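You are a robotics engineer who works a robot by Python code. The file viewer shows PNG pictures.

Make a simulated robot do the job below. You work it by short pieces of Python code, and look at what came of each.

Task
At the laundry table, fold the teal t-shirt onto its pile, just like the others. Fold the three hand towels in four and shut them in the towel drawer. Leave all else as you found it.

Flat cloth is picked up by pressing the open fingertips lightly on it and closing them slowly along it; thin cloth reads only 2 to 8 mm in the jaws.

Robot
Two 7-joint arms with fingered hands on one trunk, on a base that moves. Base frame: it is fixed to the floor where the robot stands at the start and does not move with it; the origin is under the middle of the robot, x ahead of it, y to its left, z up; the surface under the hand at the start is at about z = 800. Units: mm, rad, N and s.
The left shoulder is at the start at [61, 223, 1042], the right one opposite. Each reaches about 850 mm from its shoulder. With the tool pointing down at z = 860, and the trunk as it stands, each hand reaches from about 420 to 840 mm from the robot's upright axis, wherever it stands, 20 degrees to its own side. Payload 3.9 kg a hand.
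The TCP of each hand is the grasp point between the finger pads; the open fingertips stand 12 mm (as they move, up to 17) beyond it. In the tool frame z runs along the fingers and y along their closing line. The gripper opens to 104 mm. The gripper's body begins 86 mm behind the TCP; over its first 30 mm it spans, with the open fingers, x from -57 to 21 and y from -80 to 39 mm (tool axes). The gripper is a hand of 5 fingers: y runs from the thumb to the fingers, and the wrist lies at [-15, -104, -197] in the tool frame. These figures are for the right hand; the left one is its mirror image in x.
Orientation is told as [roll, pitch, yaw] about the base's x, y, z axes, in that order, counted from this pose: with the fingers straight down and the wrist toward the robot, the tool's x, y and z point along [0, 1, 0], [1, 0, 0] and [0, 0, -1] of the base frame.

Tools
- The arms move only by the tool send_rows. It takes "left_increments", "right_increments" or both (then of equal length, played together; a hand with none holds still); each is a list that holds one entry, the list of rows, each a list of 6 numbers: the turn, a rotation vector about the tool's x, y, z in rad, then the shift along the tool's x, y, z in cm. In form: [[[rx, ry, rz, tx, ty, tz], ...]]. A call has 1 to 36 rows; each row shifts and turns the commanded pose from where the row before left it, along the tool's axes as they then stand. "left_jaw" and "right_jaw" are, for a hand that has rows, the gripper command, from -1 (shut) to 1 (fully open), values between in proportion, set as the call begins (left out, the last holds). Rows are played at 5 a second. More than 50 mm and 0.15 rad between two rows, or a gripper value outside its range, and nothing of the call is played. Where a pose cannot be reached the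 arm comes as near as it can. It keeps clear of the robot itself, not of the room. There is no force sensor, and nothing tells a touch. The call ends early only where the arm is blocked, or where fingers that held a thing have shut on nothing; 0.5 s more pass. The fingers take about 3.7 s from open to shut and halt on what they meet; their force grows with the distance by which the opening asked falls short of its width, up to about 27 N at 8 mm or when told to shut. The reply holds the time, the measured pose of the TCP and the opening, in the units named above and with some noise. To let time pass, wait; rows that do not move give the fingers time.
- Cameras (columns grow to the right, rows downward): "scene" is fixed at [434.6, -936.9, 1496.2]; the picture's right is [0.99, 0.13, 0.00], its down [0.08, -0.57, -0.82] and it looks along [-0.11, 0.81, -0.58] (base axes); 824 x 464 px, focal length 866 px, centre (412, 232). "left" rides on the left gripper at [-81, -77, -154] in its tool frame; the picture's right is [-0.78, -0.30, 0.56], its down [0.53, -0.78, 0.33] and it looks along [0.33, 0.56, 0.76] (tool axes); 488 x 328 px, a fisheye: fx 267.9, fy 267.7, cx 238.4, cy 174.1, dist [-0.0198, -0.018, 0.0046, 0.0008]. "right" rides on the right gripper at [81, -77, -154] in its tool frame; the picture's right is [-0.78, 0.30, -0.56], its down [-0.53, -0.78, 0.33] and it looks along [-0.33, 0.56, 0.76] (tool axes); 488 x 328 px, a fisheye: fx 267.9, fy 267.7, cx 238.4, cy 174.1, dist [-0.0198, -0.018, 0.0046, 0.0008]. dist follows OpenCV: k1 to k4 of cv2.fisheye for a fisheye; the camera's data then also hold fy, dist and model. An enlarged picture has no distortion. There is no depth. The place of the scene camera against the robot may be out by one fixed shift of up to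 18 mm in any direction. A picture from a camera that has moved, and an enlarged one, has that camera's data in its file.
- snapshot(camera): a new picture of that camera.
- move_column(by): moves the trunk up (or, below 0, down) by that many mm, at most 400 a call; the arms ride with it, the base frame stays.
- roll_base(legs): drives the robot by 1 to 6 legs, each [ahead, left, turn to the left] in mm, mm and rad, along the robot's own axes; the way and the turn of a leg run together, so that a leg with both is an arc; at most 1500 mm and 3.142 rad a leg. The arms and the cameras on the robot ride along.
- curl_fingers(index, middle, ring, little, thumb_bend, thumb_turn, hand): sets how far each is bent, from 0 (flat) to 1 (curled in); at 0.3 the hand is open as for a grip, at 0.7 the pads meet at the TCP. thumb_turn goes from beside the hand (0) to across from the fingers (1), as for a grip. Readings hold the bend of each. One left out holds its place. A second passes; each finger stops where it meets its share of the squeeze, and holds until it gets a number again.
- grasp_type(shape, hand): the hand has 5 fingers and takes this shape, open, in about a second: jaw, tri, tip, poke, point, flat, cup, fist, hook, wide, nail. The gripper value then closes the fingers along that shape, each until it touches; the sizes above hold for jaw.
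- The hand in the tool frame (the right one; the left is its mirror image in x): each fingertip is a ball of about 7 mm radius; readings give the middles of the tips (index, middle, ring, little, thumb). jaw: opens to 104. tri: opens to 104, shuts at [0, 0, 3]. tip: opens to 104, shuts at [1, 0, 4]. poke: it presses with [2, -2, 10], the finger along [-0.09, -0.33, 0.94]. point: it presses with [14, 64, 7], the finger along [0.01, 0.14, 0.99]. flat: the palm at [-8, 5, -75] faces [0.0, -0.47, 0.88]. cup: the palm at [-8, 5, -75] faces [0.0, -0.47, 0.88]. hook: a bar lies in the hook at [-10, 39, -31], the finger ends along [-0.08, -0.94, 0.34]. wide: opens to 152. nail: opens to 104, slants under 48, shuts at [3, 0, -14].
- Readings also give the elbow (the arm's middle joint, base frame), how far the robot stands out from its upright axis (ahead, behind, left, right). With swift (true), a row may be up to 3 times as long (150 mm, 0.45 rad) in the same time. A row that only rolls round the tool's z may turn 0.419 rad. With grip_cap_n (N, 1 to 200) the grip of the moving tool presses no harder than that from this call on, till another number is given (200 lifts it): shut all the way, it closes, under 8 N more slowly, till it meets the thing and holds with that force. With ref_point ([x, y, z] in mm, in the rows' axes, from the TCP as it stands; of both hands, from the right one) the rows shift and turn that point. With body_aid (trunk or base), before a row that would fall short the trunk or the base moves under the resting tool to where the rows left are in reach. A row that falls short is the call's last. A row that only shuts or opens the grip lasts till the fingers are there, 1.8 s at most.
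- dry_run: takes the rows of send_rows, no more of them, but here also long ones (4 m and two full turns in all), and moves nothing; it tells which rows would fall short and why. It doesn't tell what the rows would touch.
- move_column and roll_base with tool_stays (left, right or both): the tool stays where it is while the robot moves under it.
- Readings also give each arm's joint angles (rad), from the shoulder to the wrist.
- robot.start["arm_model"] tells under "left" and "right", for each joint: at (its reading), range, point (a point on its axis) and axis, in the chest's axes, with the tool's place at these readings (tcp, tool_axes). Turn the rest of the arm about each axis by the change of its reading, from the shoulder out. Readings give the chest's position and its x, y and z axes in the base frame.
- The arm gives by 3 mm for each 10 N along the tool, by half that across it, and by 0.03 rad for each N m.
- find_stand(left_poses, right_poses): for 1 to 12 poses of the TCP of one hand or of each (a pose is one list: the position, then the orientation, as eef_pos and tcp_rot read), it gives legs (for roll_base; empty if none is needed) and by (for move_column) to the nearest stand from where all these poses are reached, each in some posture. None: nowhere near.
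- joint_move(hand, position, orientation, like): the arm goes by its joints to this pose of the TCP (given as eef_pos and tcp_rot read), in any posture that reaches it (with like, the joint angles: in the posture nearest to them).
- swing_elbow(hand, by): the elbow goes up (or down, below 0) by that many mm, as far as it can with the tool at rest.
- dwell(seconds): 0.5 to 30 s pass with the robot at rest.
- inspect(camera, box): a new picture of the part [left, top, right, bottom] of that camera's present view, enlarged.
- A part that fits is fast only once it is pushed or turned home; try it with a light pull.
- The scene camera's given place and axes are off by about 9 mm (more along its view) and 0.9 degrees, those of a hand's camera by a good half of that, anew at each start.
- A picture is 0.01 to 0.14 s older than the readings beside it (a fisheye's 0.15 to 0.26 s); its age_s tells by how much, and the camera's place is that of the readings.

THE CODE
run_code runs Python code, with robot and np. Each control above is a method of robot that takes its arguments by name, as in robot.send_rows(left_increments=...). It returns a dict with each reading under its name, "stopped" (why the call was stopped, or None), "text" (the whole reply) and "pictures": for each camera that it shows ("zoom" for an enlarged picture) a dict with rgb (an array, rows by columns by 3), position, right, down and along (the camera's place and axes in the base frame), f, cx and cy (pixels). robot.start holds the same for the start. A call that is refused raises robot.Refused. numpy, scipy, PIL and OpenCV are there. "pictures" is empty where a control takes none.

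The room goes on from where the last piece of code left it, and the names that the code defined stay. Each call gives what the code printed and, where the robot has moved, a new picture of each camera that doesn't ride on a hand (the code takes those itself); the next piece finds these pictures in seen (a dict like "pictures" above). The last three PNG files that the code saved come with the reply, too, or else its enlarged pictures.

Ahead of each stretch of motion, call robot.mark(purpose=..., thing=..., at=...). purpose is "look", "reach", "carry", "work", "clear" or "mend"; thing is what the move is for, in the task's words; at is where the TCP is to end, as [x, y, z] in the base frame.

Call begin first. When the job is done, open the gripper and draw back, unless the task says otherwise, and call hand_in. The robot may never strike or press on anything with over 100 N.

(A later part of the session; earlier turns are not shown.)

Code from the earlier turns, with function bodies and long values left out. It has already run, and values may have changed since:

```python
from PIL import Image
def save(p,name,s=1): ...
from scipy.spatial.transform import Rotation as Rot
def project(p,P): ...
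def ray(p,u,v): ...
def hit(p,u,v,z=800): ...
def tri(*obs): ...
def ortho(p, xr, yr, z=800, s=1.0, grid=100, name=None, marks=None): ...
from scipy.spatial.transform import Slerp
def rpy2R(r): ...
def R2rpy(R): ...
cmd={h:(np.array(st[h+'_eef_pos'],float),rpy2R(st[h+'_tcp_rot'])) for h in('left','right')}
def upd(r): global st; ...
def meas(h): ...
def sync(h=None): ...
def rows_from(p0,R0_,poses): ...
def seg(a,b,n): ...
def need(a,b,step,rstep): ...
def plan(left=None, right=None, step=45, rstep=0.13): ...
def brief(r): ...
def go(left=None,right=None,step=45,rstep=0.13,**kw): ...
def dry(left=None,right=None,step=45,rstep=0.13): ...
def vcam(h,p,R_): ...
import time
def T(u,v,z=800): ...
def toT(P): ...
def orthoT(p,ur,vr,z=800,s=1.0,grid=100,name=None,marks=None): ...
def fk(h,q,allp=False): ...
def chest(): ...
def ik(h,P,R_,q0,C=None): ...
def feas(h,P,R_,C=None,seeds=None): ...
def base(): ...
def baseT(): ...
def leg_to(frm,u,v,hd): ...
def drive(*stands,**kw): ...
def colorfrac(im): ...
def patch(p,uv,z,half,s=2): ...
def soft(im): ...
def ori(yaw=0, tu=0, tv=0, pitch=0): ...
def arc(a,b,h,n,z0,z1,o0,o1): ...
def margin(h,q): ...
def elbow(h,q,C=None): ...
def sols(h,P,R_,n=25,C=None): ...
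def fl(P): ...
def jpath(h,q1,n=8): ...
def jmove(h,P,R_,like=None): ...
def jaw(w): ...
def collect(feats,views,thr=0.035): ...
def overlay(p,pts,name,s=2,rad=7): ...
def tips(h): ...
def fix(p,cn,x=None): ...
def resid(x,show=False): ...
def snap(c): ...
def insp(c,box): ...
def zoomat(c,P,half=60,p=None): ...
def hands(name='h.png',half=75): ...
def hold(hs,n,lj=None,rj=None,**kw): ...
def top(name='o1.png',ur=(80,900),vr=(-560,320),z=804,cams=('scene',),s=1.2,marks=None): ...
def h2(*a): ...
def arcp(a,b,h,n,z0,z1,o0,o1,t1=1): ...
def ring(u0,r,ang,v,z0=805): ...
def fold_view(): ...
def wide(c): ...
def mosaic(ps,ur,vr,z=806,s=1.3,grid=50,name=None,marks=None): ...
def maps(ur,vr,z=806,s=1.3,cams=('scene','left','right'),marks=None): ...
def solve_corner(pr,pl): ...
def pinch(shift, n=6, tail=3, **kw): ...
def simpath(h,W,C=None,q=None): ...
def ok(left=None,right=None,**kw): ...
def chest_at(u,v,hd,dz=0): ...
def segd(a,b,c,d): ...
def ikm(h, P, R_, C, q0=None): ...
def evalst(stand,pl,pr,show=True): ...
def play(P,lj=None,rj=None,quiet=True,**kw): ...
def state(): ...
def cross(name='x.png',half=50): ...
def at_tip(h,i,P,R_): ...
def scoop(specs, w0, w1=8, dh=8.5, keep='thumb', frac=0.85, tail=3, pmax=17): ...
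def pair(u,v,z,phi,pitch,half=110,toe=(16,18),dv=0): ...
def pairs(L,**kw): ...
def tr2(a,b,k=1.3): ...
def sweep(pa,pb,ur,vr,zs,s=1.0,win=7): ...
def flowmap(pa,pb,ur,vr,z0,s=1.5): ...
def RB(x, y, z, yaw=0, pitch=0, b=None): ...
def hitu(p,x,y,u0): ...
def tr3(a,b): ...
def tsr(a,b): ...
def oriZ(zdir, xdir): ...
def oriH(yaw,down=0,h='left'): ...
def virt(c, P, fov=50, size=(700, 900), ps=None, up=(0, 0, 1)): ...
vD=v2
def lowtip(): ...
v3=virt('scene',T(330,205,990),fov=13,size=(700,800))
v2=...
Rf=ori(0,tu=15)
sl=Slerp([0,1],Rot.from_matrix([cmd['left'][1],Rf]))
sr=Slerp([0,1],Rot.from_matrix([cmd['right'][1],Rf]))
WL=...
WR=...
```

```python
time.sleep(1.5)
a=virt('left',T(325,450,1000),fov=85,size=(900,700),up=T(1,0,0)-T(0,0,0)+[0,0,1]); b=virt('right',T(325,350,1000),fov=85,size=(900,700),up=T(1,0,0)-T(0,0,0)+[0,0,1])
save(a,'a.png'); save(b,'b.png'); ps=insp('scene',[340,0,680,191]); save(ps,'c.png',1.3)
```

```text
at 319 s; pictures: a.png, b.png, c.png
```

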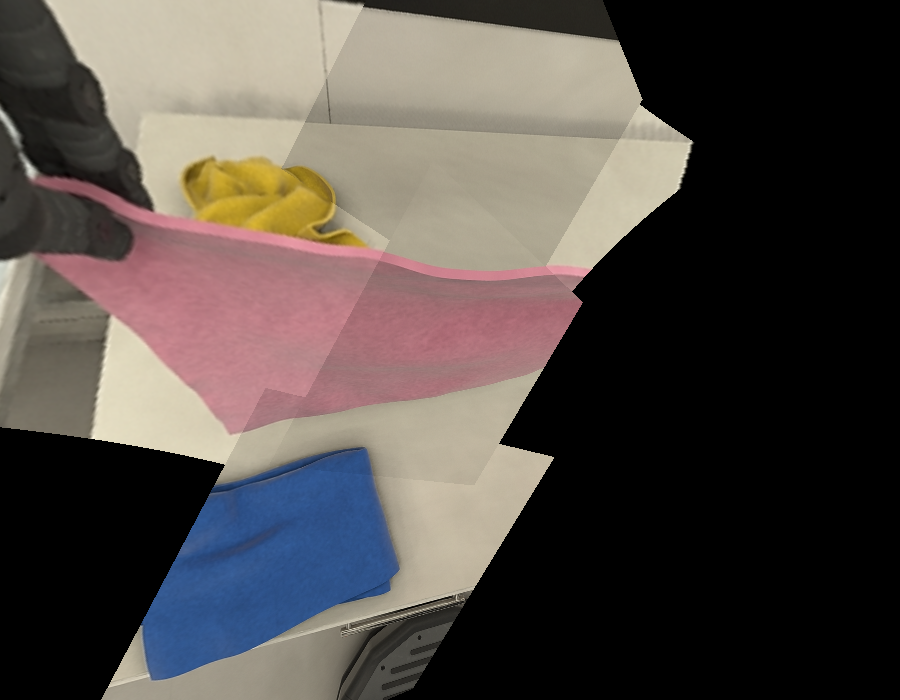

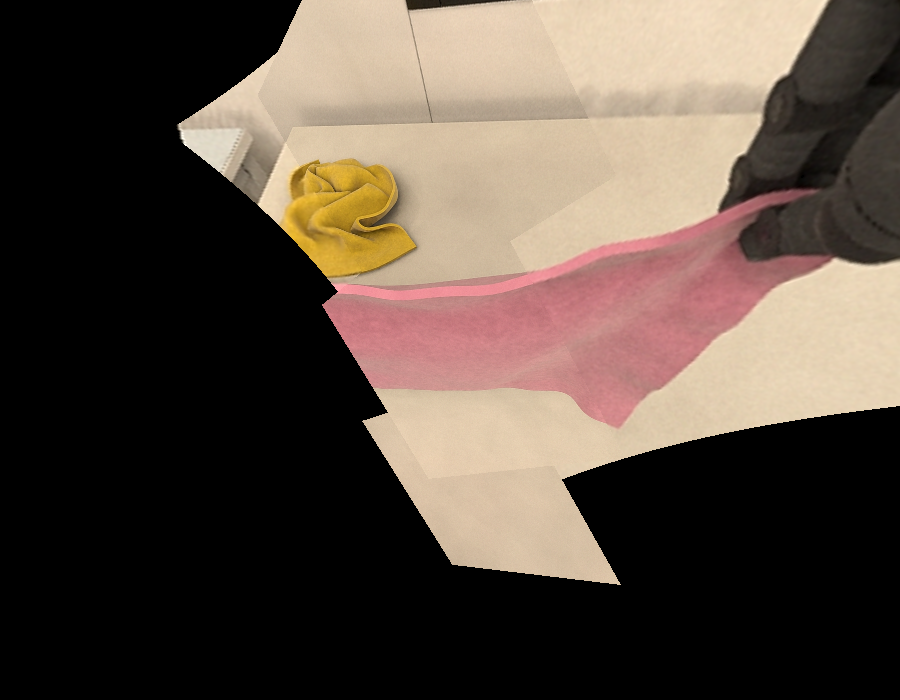

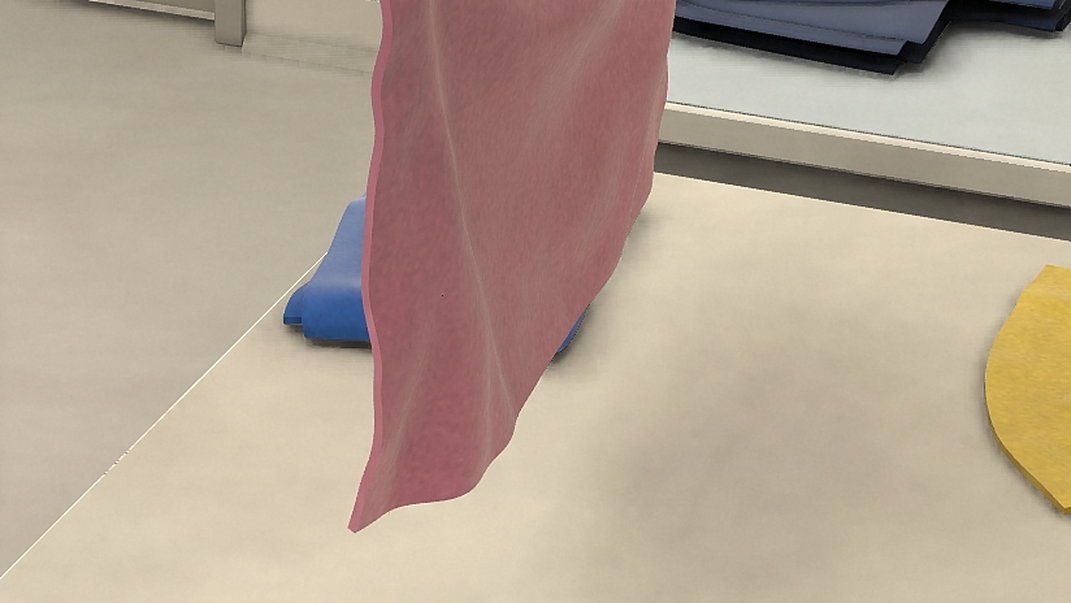

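```python
X,e=tri((b,619,428),(ps,352/1.3,531/1.3)); print('right low',toT(X).round(),e)
o=toT(a['position']); d=toT(a['position']+ray(a,231,434))-o
for z in(880,890,900): print('left low',(o+d*(z-o[2])/d[2]).round())
for bu in(-330,-300):
    print(bu)
    for u,z,t in[(200,1100,15),(330,960,-10),(360,900,0),(175,848,55)]:
        evalst((bu,240,0),(T(u,452,z),ori(0,tu=t)),(T(u,28,z),ori(0,tu=t)))
```

```text
right low [305. 191. 884.] [3.0, 3.0]
left low [311. 651. 880.]
left low [308. 649. 890.]
left low [306. 646. 900.]
-330
(-330, 240, 0) l e0 m0.32(j6) q4 1.95 elb[-49, 701, 1097] r e0 m0.32(j6) q4 1.95 elb[-50, -220, 1096] gap 262
(-330, 240, 0) l e0 m0.44(j6) q4 1.17 elb[22, 613, 1059] r e0 m0.44(j6) q4 1.17 elb[21, -133, 1059] gap 262
(-330, 240, 0) l e0 m0.81(j6) q4 1.28 elb[8, 637, 1059] r e0 m0.81(j6) q4 1.29 elb[7, -157, 1059] gap 262
(-330, 240, 0) l e0 m0.16(j4) q4 2.36 elb[-102, 741, 992] r e0 m0.16(j4) q4 2.36 elb[-96, -258, 1003] gap 262
-300
(-300, 240, 0) l e0 m0.32(j6) q4 2.04 elb[-37, 713, 1108] r e0 m0.32(j6) q4 2.04 elb[-38, -232, 1107] gap 262
(-300, 240, 0) l e0 m0.41(j6) q4 1.34 elb[38, 637, 1059] r e0 m0.41(j6) q4 1.34 elb[37, -157, 1059] gap 262
(-300, 240, 0) l e0 m0.78(j6) q4 1.45 elb[24, 658, 1059] r e0 m0.78(j6) q4 1.45 elb[23, -178, 1059] gap 262
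(-300, 240, 0) l e0 m0.07(j4) q4 2.44 elb[-77, 745, 993] r e0 m0.08(j4) q4 2.44 elb[-85, -266, 988] gap 262
at 319 s; pictures: none, as the robot has not moved
```

```python
robot.mark(purpose='carry',thing='pink hand towel',at=fl(T(335,440,935)))
drive((-350,228,0)); vc=228
def two(path,half,vc): return [(T(u,vc+half,z),ori(0,tu=t)) for u,z,t in path],[(T(u,vc-half,z),ori(0,tu=t)) for u,z,t in path]
WL,WR=two([(185,1125,5),(165,1095,0),(190,1062,-4),(255,1028,-8),(298,980,-8),(336,938,-6)],211,vc)
stp=[22,14,14,18,18,18]
if ok(WL,WR,step=stp): go(WL,WR,step=stp)
state(); time.sleep(0.4)
save(zoomat('scene',T(260,230,850),130),'a.png',1.6)
mosaic(wide('left')[::-1],(100,400),(200,540),z=804,s=2,name='b.png'); mosaic(wide('right')[::-1],(100,400),(-60,280),z=804,s=2,name='c.png');
```

```text
legs [[ -81.13 -180.65    0.  ]] -> baseT [-3.522e+02  2.283e+02  2.000e-01] stopped None
left [336.4, 438.6, 937.6] cmd [336.0, 439.0, 938.0] w 0.0 gap i/m 14.0 12.6 elbow [-11.0, 605.0, 1115.0] q [2.01, 0.55, -1.7, 1.14, 1.46, -1.22, 0.63]
right [336.7, 17.5, 937.6] cmd [336.0, 17.0, 938.0] w 0.0 gap i/m 14.8 15.7 elbow [-13.0, -147.0, 1121.0] q [2.03, 0.55, -1.75, 1.14, 1.49, -1.2, 0.63]
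at 326 s; pictures: scene, a.png, b.png, c.png
```

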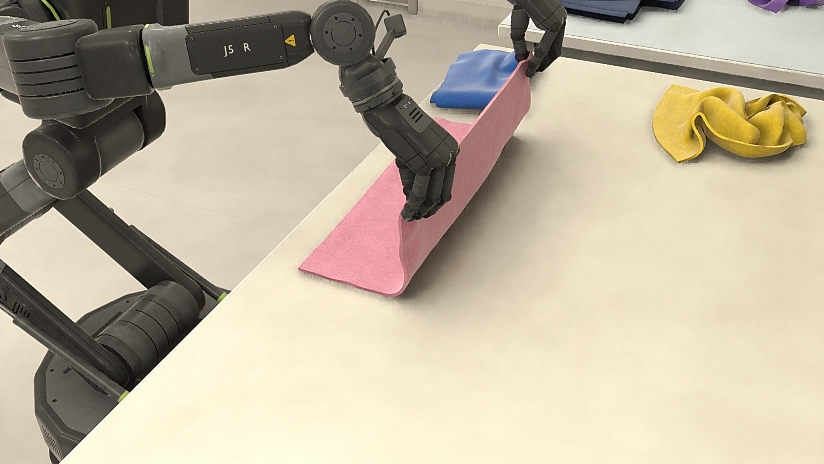

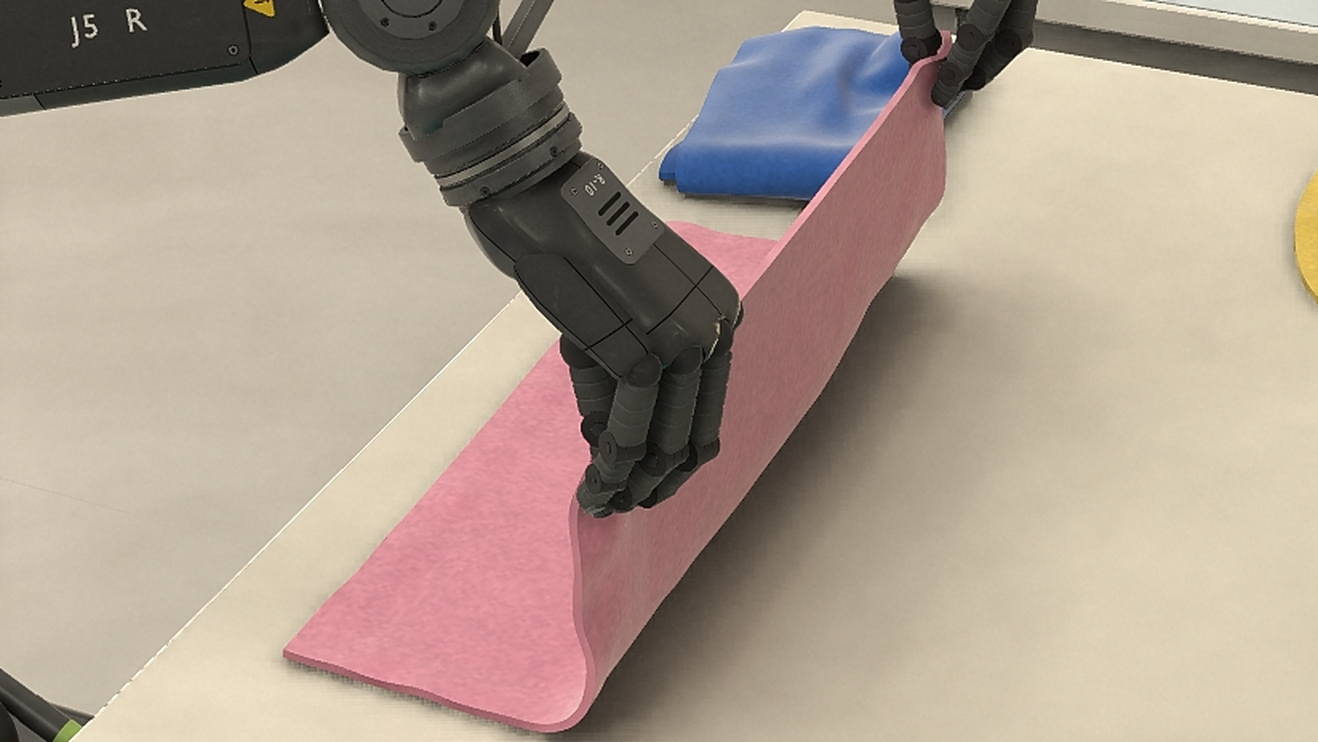

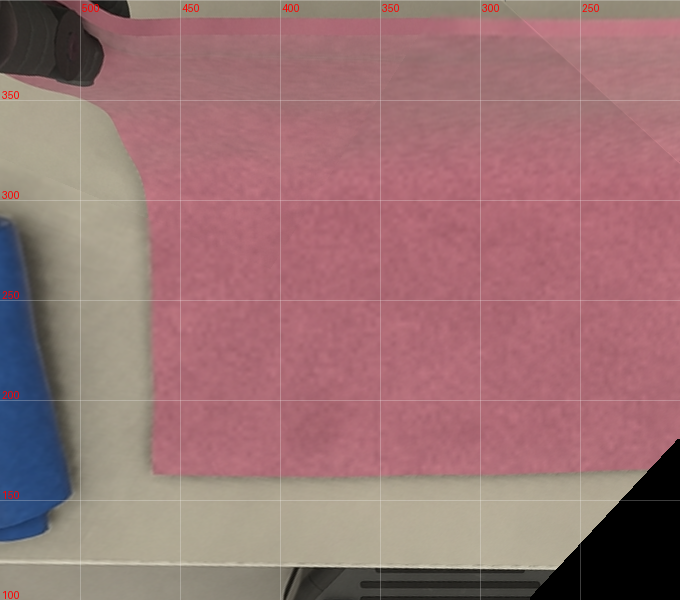

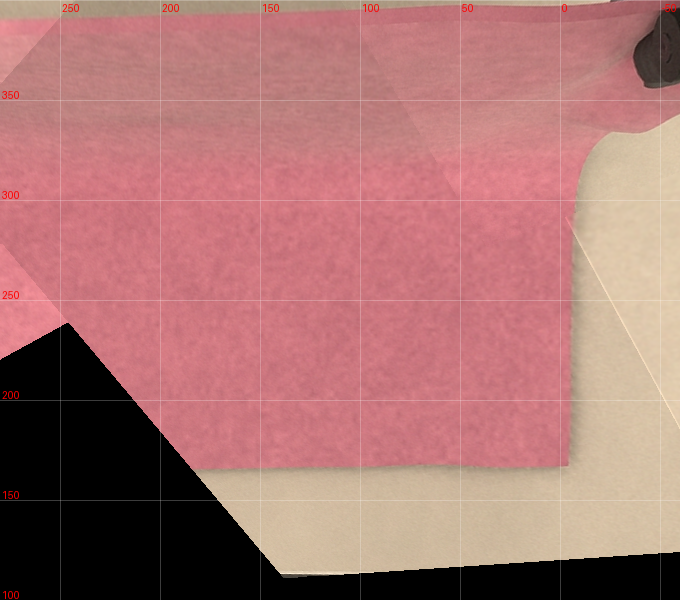

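```python
robot.mark(purpose='work',thing='pink hand towel',at=fl(T(196,440,848)))
WL,WR=two([(312,924,10),(275,908,28),(238,884,44),(198,848,55)],212,229)
WR=[(p+(T(2,0,0)-T(0,0,0)),R_) for p,R_ in WR]; WL=[(p-(T(2,0,0)-T(0,0,0)),R_) for p,R_ in WL]
if ok(WL,WR,step=16): go(WL,WR,step=16)
state(); time.sleep(0.3)
save(zoomat('scene',T(240,100,820),90),'a.png',1.6)
orthoT(zoomat('scene',T(260,230,820),140),(100,400),(-60,540),z=810,s=2,grid=50,name='c.png');
```

```text
left [195.4, 441.0, 848.0] cmd [196.0, 441.0, 848.0] w 0.0 gap i/m 14.1 12.8 elbow [-118.0, 725.0, 986.0] q [1.48, 1.04, -1.9, 2.24, -0.6, -1.34, 1.92]
right [199.1, 17.2, 848.0] cmd [200.0, 17.0, 848.0] w 0.0 gap i/m 14.4 16.1 elbow [-112.0, -264.0, 991.0] q [1.52, 1.02, -1.94, 2.23, -0.6, -1.34, 1.95]
at 330 s; pictures: scene, a.png, c.png
```

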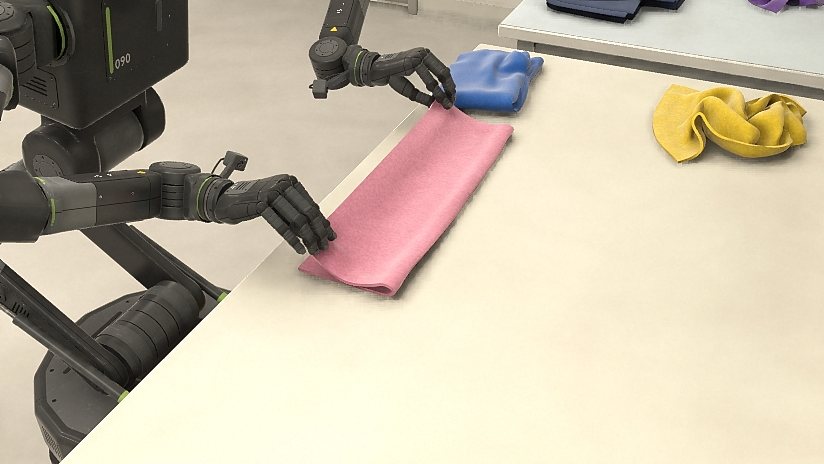

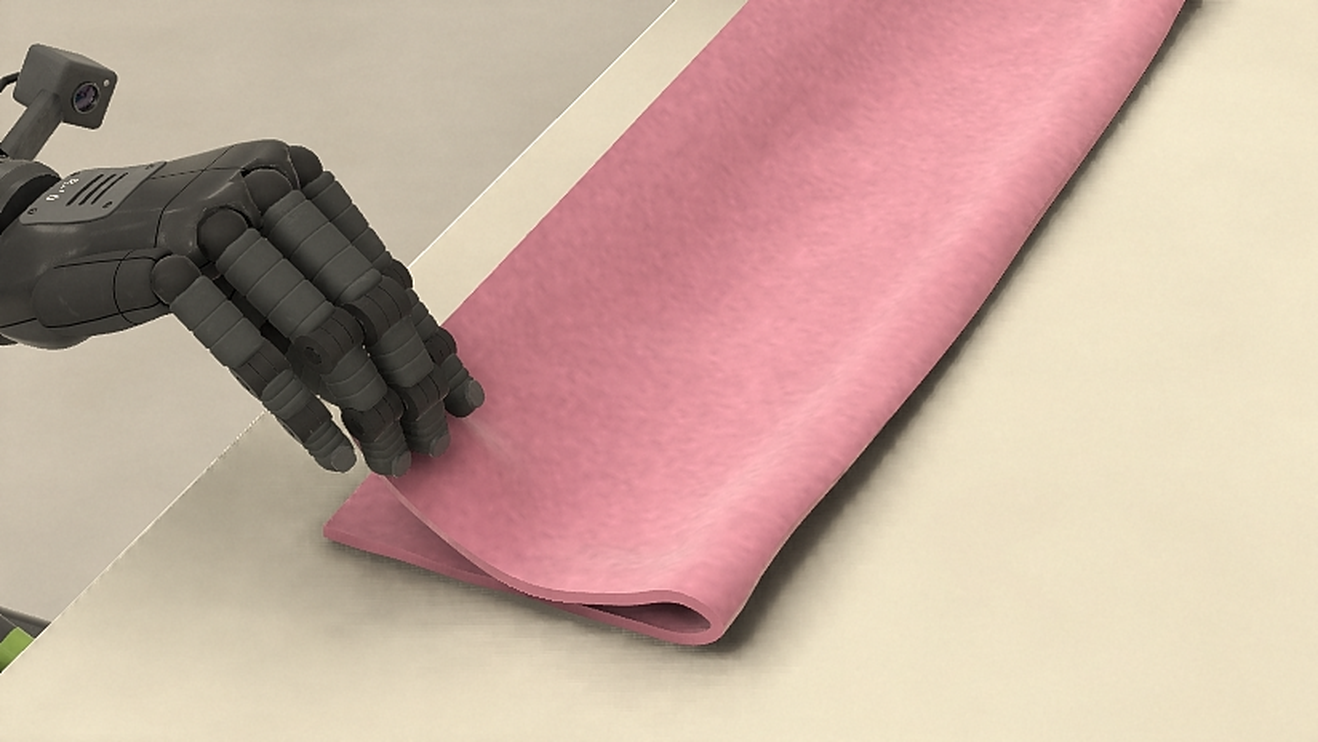

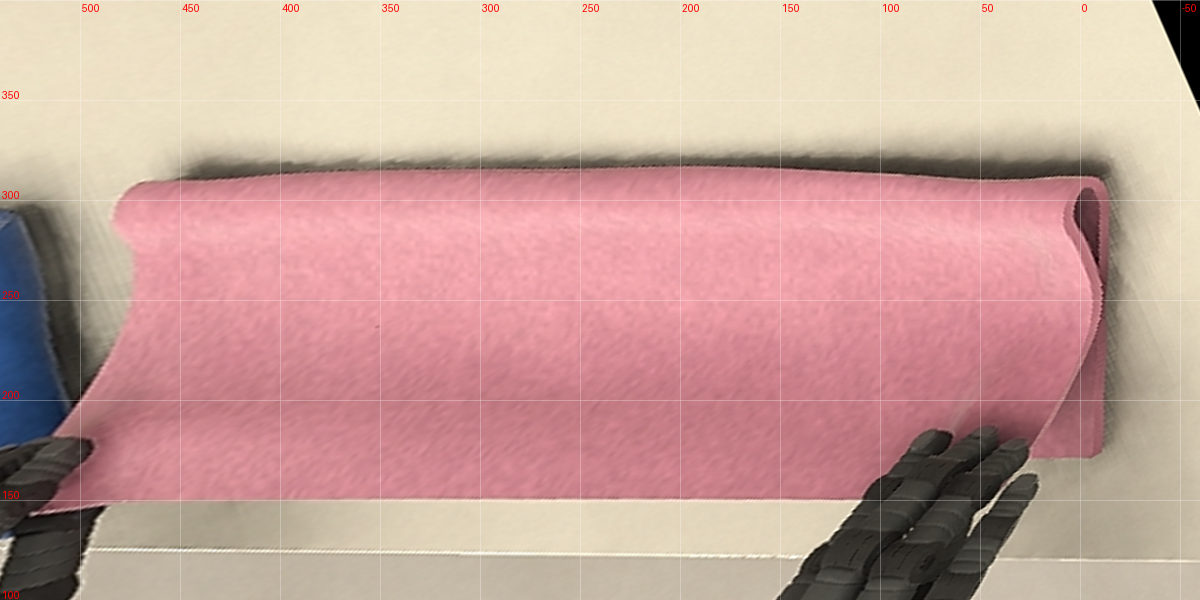

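```python
path=[(195,847,55,0),(160,852,50,0),(155,882,30,4),(215,960,6,-10)]
WL=[(T(u,441+o,z),ori(0,tu=t)) for u,z,t,o in path]; WR=[(T(u+4,17-o,z),ori(0,tu=t)) for u,z,t,o in path]
stp=[0.4,11,25,40]
if ok(WL,WR,step=stp):
    robot.mark(purpose='clear',thing='pink hand towel',at=fl(WR[-1][0]))
    go(WL,WR,step=stp,lj=jaw(26),rj=jaw(26))
state(); time.sleep(0.3)
save(zoomat('scene',T(240,200,820),120),'a.png',1.6)
mosaic(wide('left')[::-1],(100,400),(200,540),z=808,s=2,name='b.png'); mosaic(wide('right')[::-1],(100,400),(-60,280),z=808,s=2,name='c.png');
```

```text
left [214.8, 431.0, 959.6] cmd [215.0, 431.0, 960.0] w 25.8 gap i/m 41.2 43.8 elbow [-82.0, 694.0, 1112.0] q [2.07, 0.89, -1.64, 1.92, 1.17, -1.29, 1.09]
right [219.5, 28.0, 959.8] cmd [219.0, 27.0, 960.0] w 27.7 gap i/m 42.0 43.0 elbow [-82.0, -234.0, 1122.0] q [2.13, 0.87, -1.71, 1.9, 1.18, -1.26, 1.11]
at 335 s; pictures: scene, a.png, b.png, c.png
```

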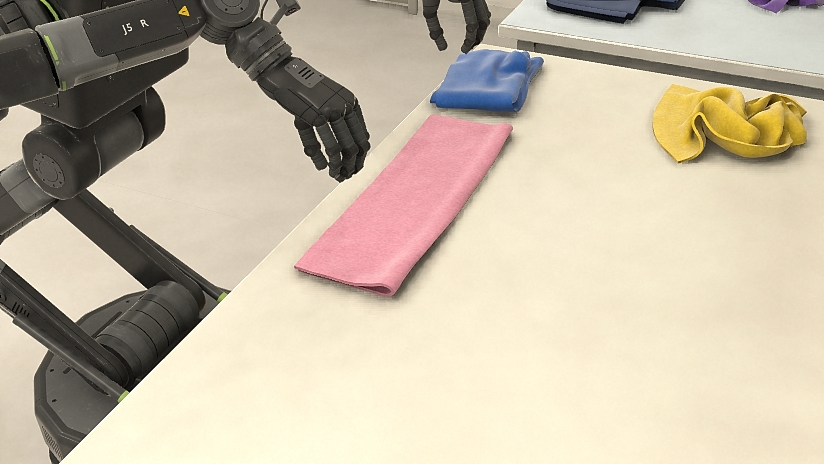

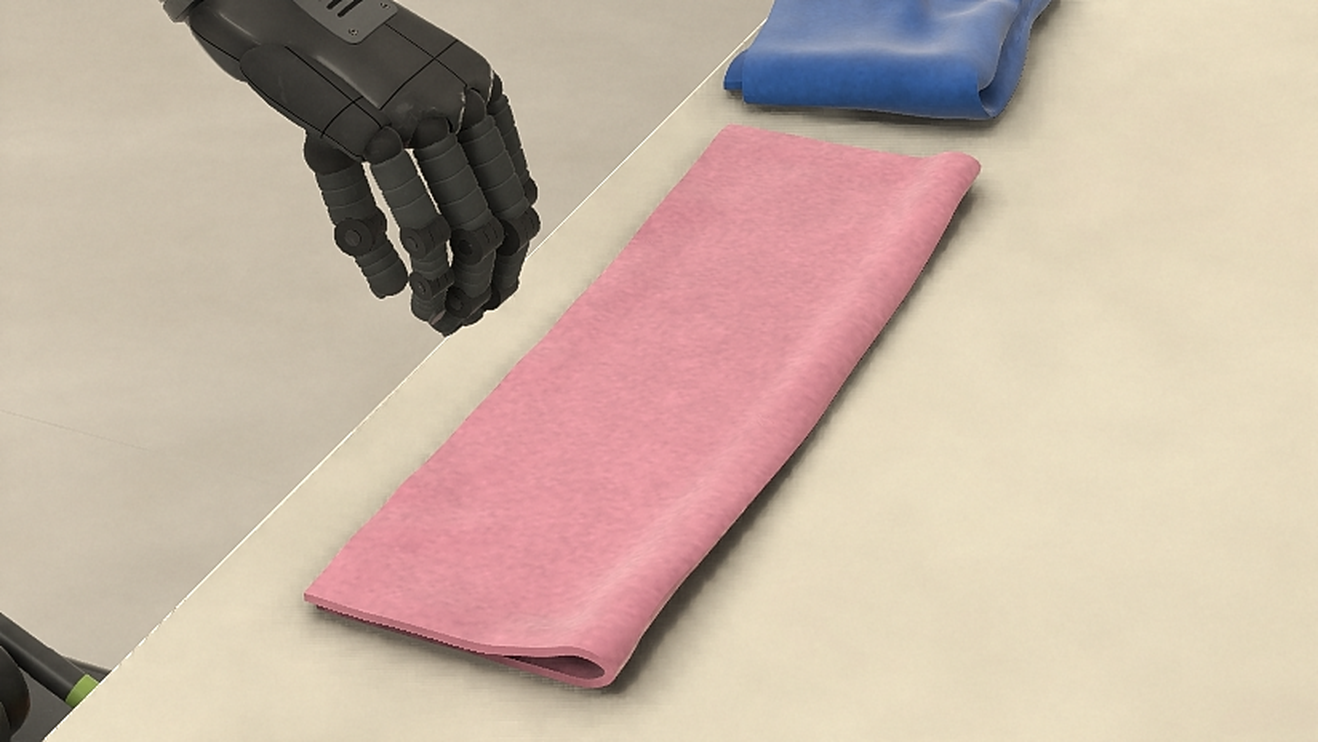

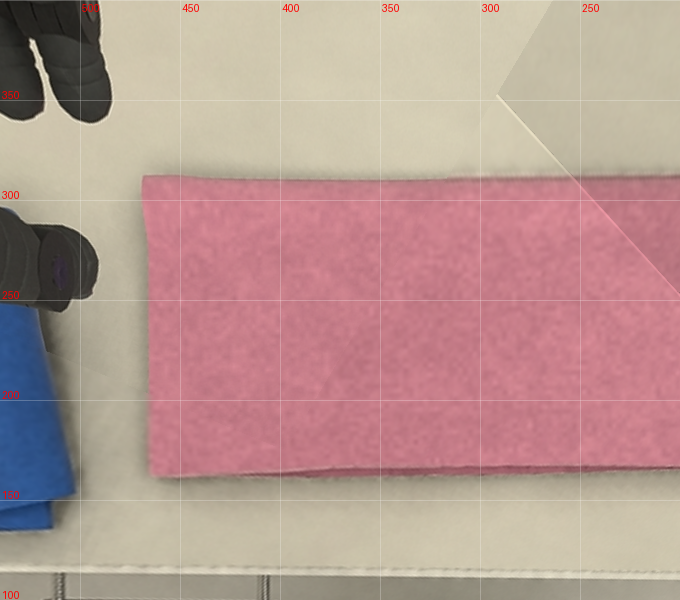

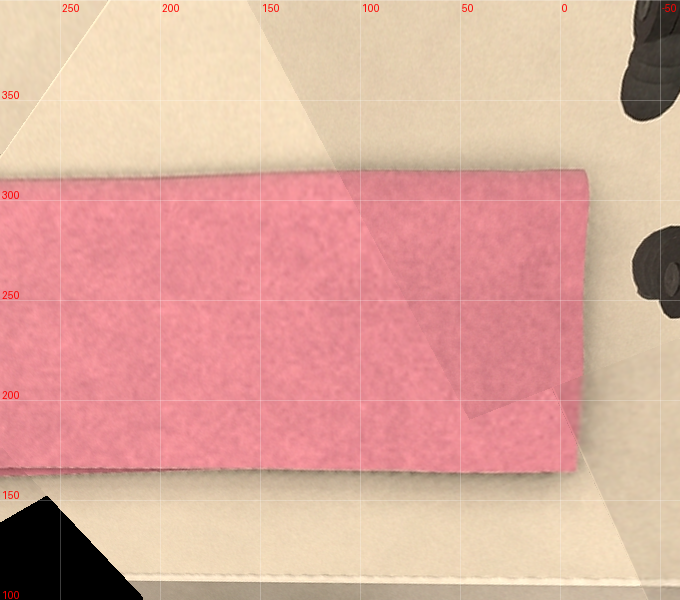

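```python
for yw in(35,45,55): evalst((-150,230,0),(T(595,505,813),ori(yw,pitch=-2)),RB(500,-300,950,b=(-150,230,0)))
robot.mark(purpose='reach',thing='yellow hand towel',at=fl(T(595,505,813)))
drive((-150,230,0)); time.sleep(0.3)
mosaic([zoomat('left',T(600,520,805),45)],(500,700),(430,630),z=804,s=4,name='a.png')
orthoT(zoomat('scene',T(600,520,805),45),(500,700),(430,630),z=804,s=4,grid=50,name='b.png'); save(snap('left'),'c.png',2)
```

```text
(-150, 230, 0) l e0 m0.75(j3) q4 0.89 elb[218, 567, 1049] r e0 m0.47(j4) q4 2.04 elb[43, -292, 1059] gap 446
(-150, 230, 0) l e0 m0.73(j3) q4 0.79 elb[225, 544, 1049] r e0 m0.47(j4) q4 2.04 elb[43, -292, 1059] gap 446
(-150, 230, 0) l e0 m0.60(j4) q4 0.64 elb[233, 513, 1048] r e0 m0.47(j4) q4 2.04 elb[43, -292, 1059] gap 446
legs [[202.06   1.37  -0.  ]] -> baseT [-1.505e+02  2.279e+02  1.000e-01] stopped None
at 336 s; pictures: scene, a.png, b.png, c.png
```

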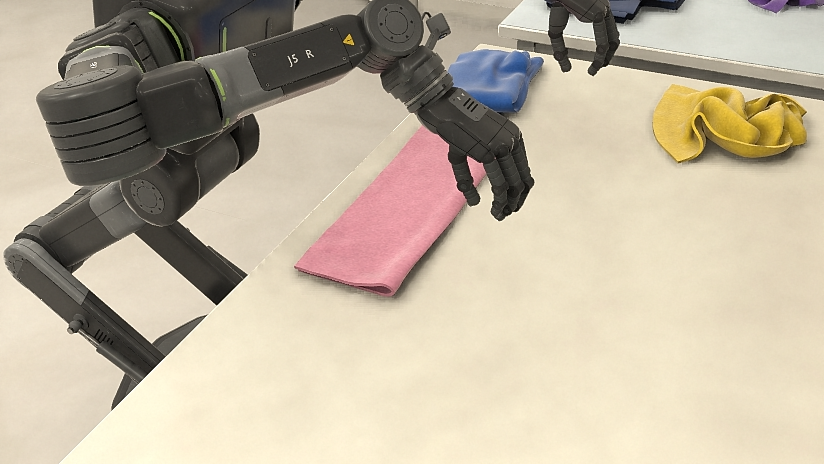

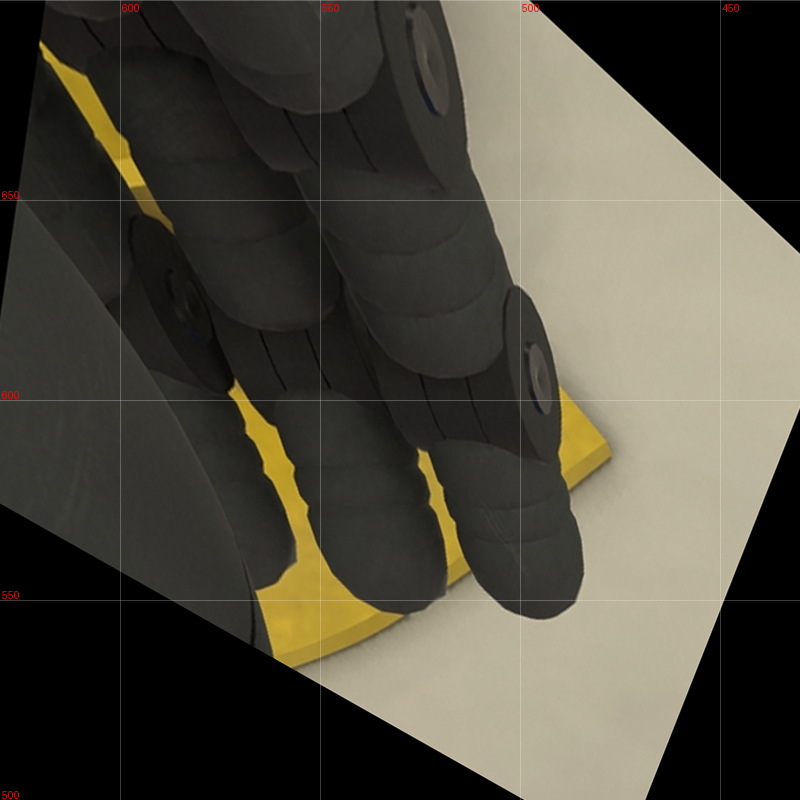

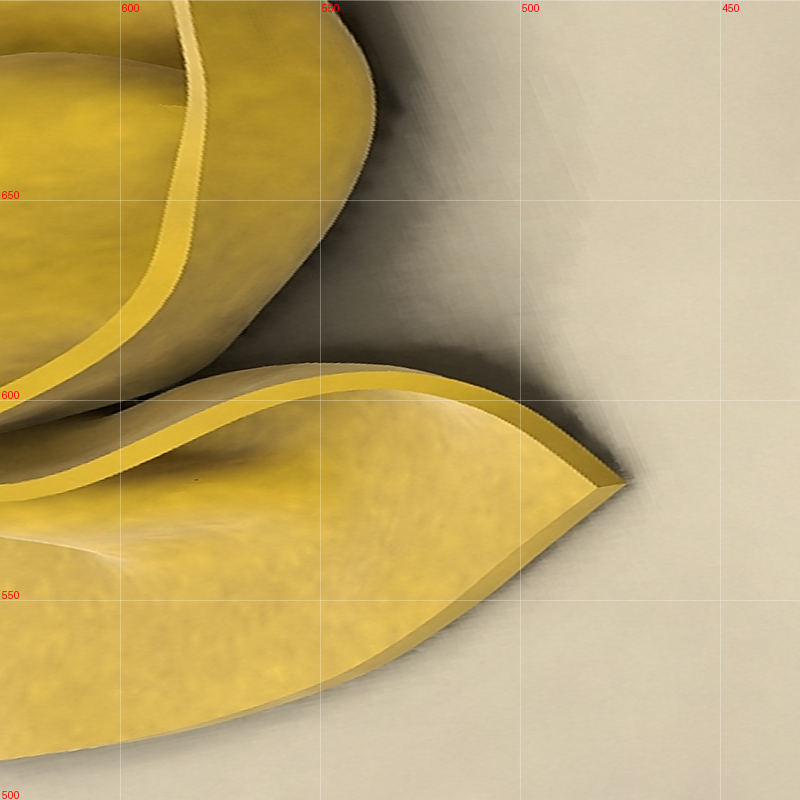

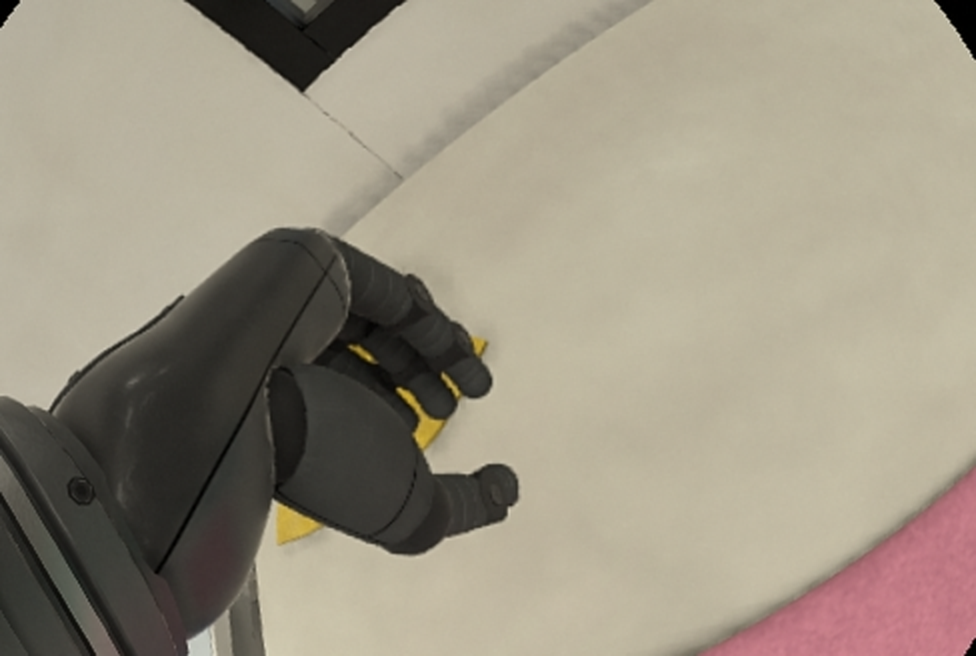

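```python
Rg=ori(50,pitch=-2)
WL=[(T(540,480,900),ori(35,pitch=-3)),(T(590,510,845),Rg),(T(593,513,830),Rg)]
if ok(WL,None,step=[45,30,15]): go(WL,None,step=[45,30,15],lj=jaw(28))
state(); time.sleep(0.3); print([toT(t).round(1).tolist() for t in tips('left')])
p=zoomat('left',T(595,510,810),55); save(p,'a.png',1.5)
mosaic([p],(530,660),(450,580),z=804,s=5,name='b.png',marks=[toT(t)[:2] for t in tips('left')]); save(zoomat('scene',T(595,510,820),40),'c.png',1.3)
```

```text
left [591.2, 513.6, 832.5] cmd [593.0, 513.0, 830.0] w 27.4 gap i/m 44.3 45.0 elbow [223.0, 550.0, 1050.0] q [1.78, 0.36, -1.72, 0.81, 1.01, -1.35, 1.43]
right [421.7, 26.8, 959.7] cmd [423.4, 27.4, 959.1] w 27.7 gap i/m 42.0 43.0 elbow [119.0, -233.0, 1123.0] q [2.13, 0.88, -1.71, 1.91, 1.18, -1.26, 1.11]
[[609.6, 526.5, 829.7], [596.6, 537.1, 828.9], [583.8, 546.8, 833.3], [573.5, 557.8, 846.2], [576.9, 496.6, 828.7]]
at 340 s; pictures: scene, a.png, b.png, c.png
```

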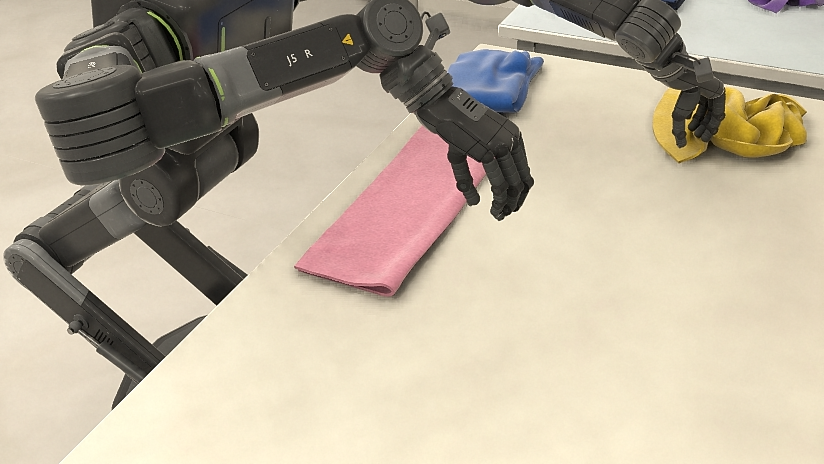

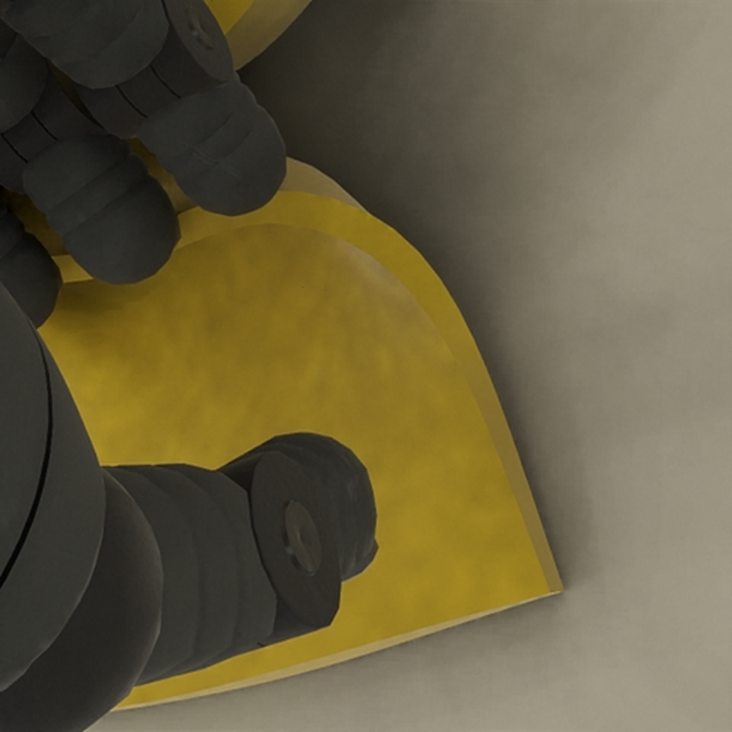

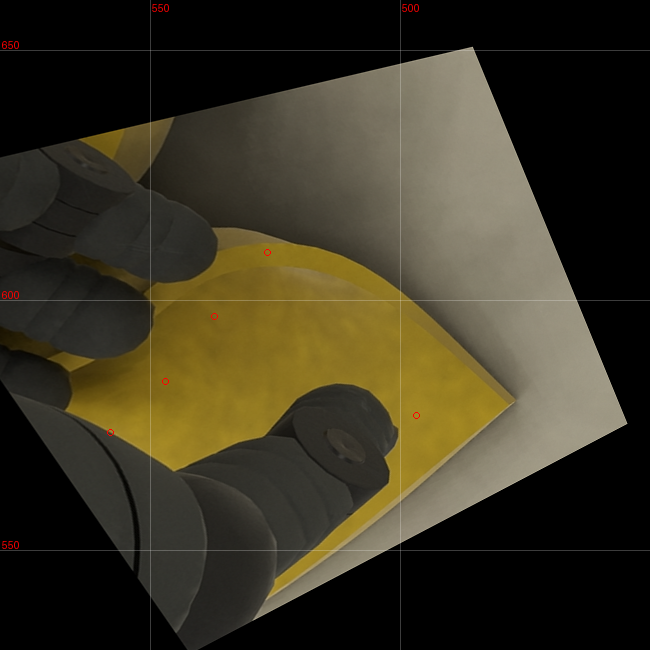

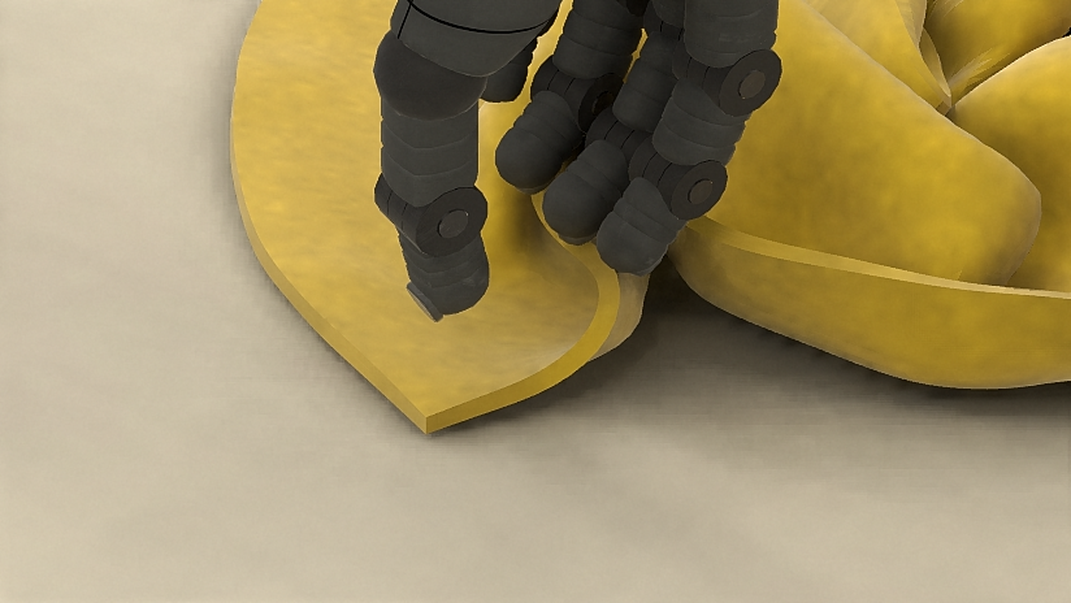

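```python
Rg=ori(66,pitch=-2)
WL=[(T(578,503,834),ori(60,pitch=-2)),(T(576,502,819),Rg),(T(582,510,817),Rg),(T(582,510,812.3),Rg)]
stp=[12,8,6,5]
if ok(WL,None,step=stp):
    go(WL,None,step=stp,lj=jaw(26)); state(); print([toT(t).round(1).tolist() for t in tips('left')]); time.sleep(0.3)
    p=zoomat('left',T(585,510,810),55); save(p,'a.png',1.5); save(zoomat('scene',T(595,510,820),40),'c.png',1.3)
```

```text
left [580.6, 510.0, 815.4] cmd [582.0, 510.0, 812.3] w 25.8 gap i/m 41.1 41.9 elbow [233.0, 514.0, 1041.0] q [1.76, 0.25, -1.76, 0.66, 1.03, -1.47, 1.62]
right [421.6, 26.8, 959.8] cmd [423.4, 27.4, 959.1] w 27.7 gap i/m 42.0 43.0 elbow [119.0, -233.0, 1122.0] q [2.13, 0.88, -1.71, 1.91, 1.18, -1.26, 1.11]
[[594.3, 526.0, 811.6], [578.7, 532.5, 812.2], [563.5, 539.0, 816.3], [550.3, 546.4, 829.5], [572.8, 491.0, 811.6]]
at 342 s; pictures: scene, a.png, c.png
```

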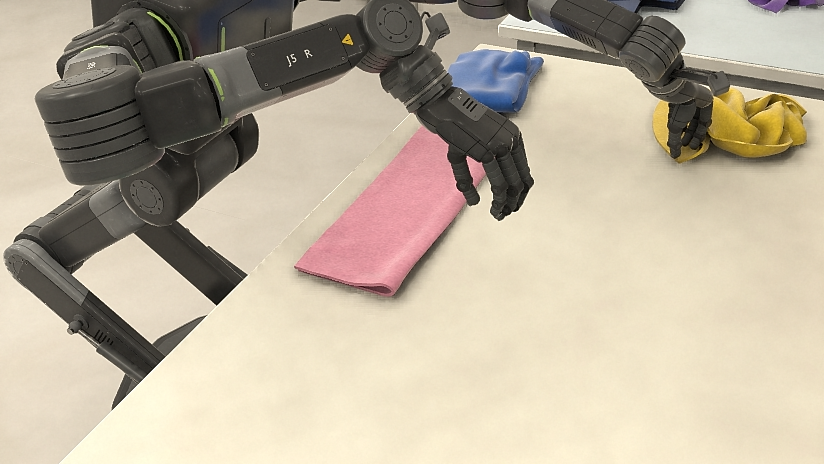

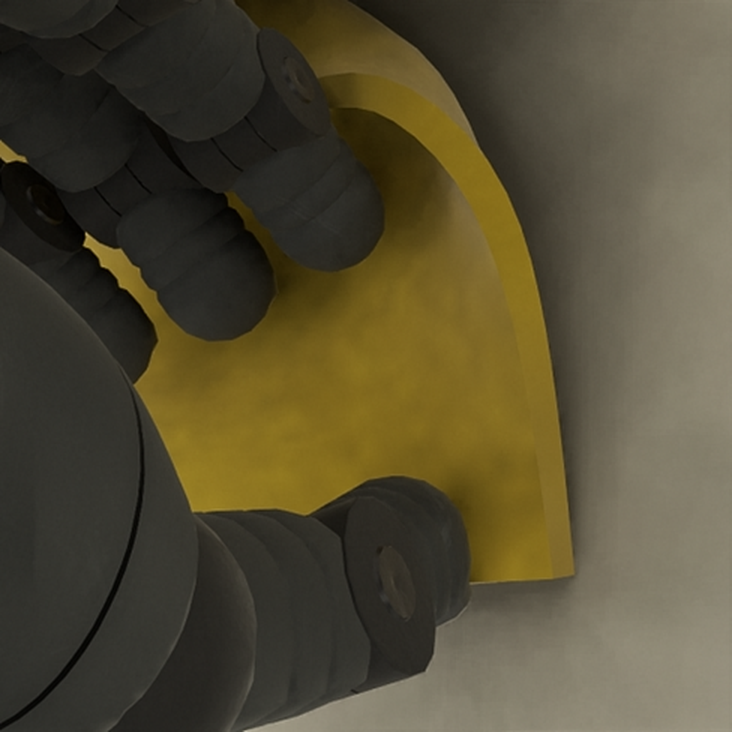

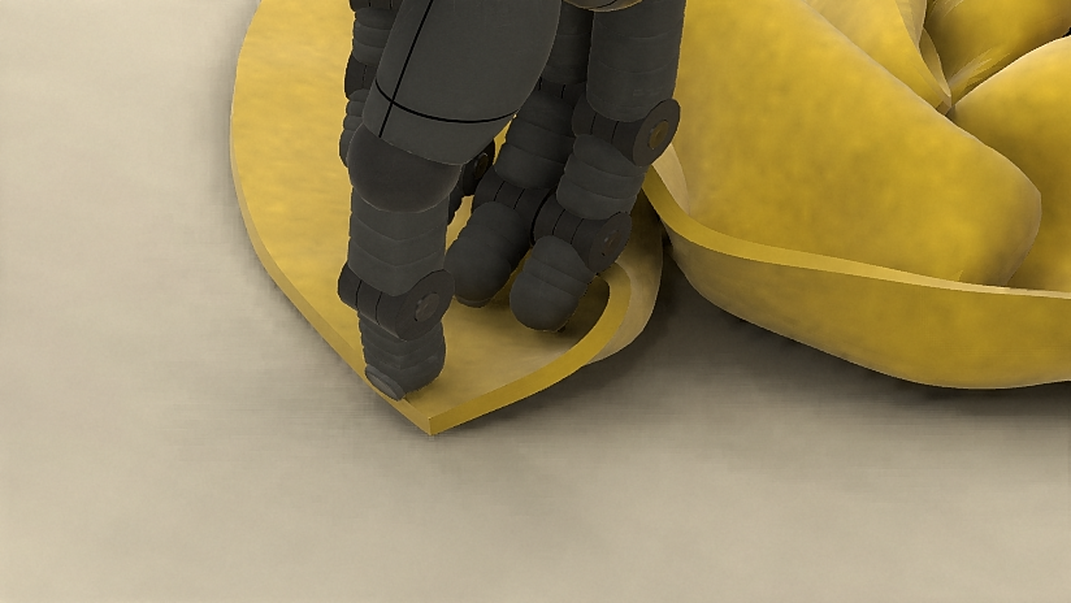

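```python
robot.mark(purpose='work',thing='yellow hand towel',at=fl(T(450,430,1385)))
go([(T(582,510,811.2),Rg)],None)
pinch({'left':6},n=4,tail=3); state()
go([(T(580,510,835),Rg),(T(565,500,880),ori(58,pitch=-8))],None,step=[12,22]); state(); time.sleep(0.3)
p=zoomat('left',meas('left')[0],65); save(p,'a.png',1.5); save(zoomat('scene',T(575,510,850),50),'c.png',1.3)
```

```text
left [582.9, 514.4, 814.6] cmd [584.4, 515.5, 811.2] w 0.0 gap i/m 9.1 10.2 elbow [233.0, 512.0, 1039.0] q [1.75, 0.25, -1.75, 0.63, 1.03, -1.46, 1.61]
right [421.7, 26.5, 959.5] cmd [423.4, 27.4, 959.1] w 27.7 gap i/m 42.0 43.0 elbow [119.0, -233.0, 1122.0] q [2.13, 0.88, -1.71, 1.91, 1.18, -1.26, 1.11]
left [562.9, 499.9, 882.0] cmd [565.0, 500.0, 880.0] w 0.0 gap i/m 10.8 13.3 elbow [219.0, 557.0, 1082.0] q [1.89, 0.39, -1.79, 1.02, 0.99, -1.56, 1.66]
right [421.9, 26.7, 959.7] cmd [423.4, 27.4, 959.1] w 27.7 gap i/m 42.0 43.0 elbow [119.0, -233.0, 1122.0] q [2.13, 0.88, -1.71, 1.91, 1.18, -1.26, 1.11]
at 346 s; pictures: scene, a.png, c.png
```

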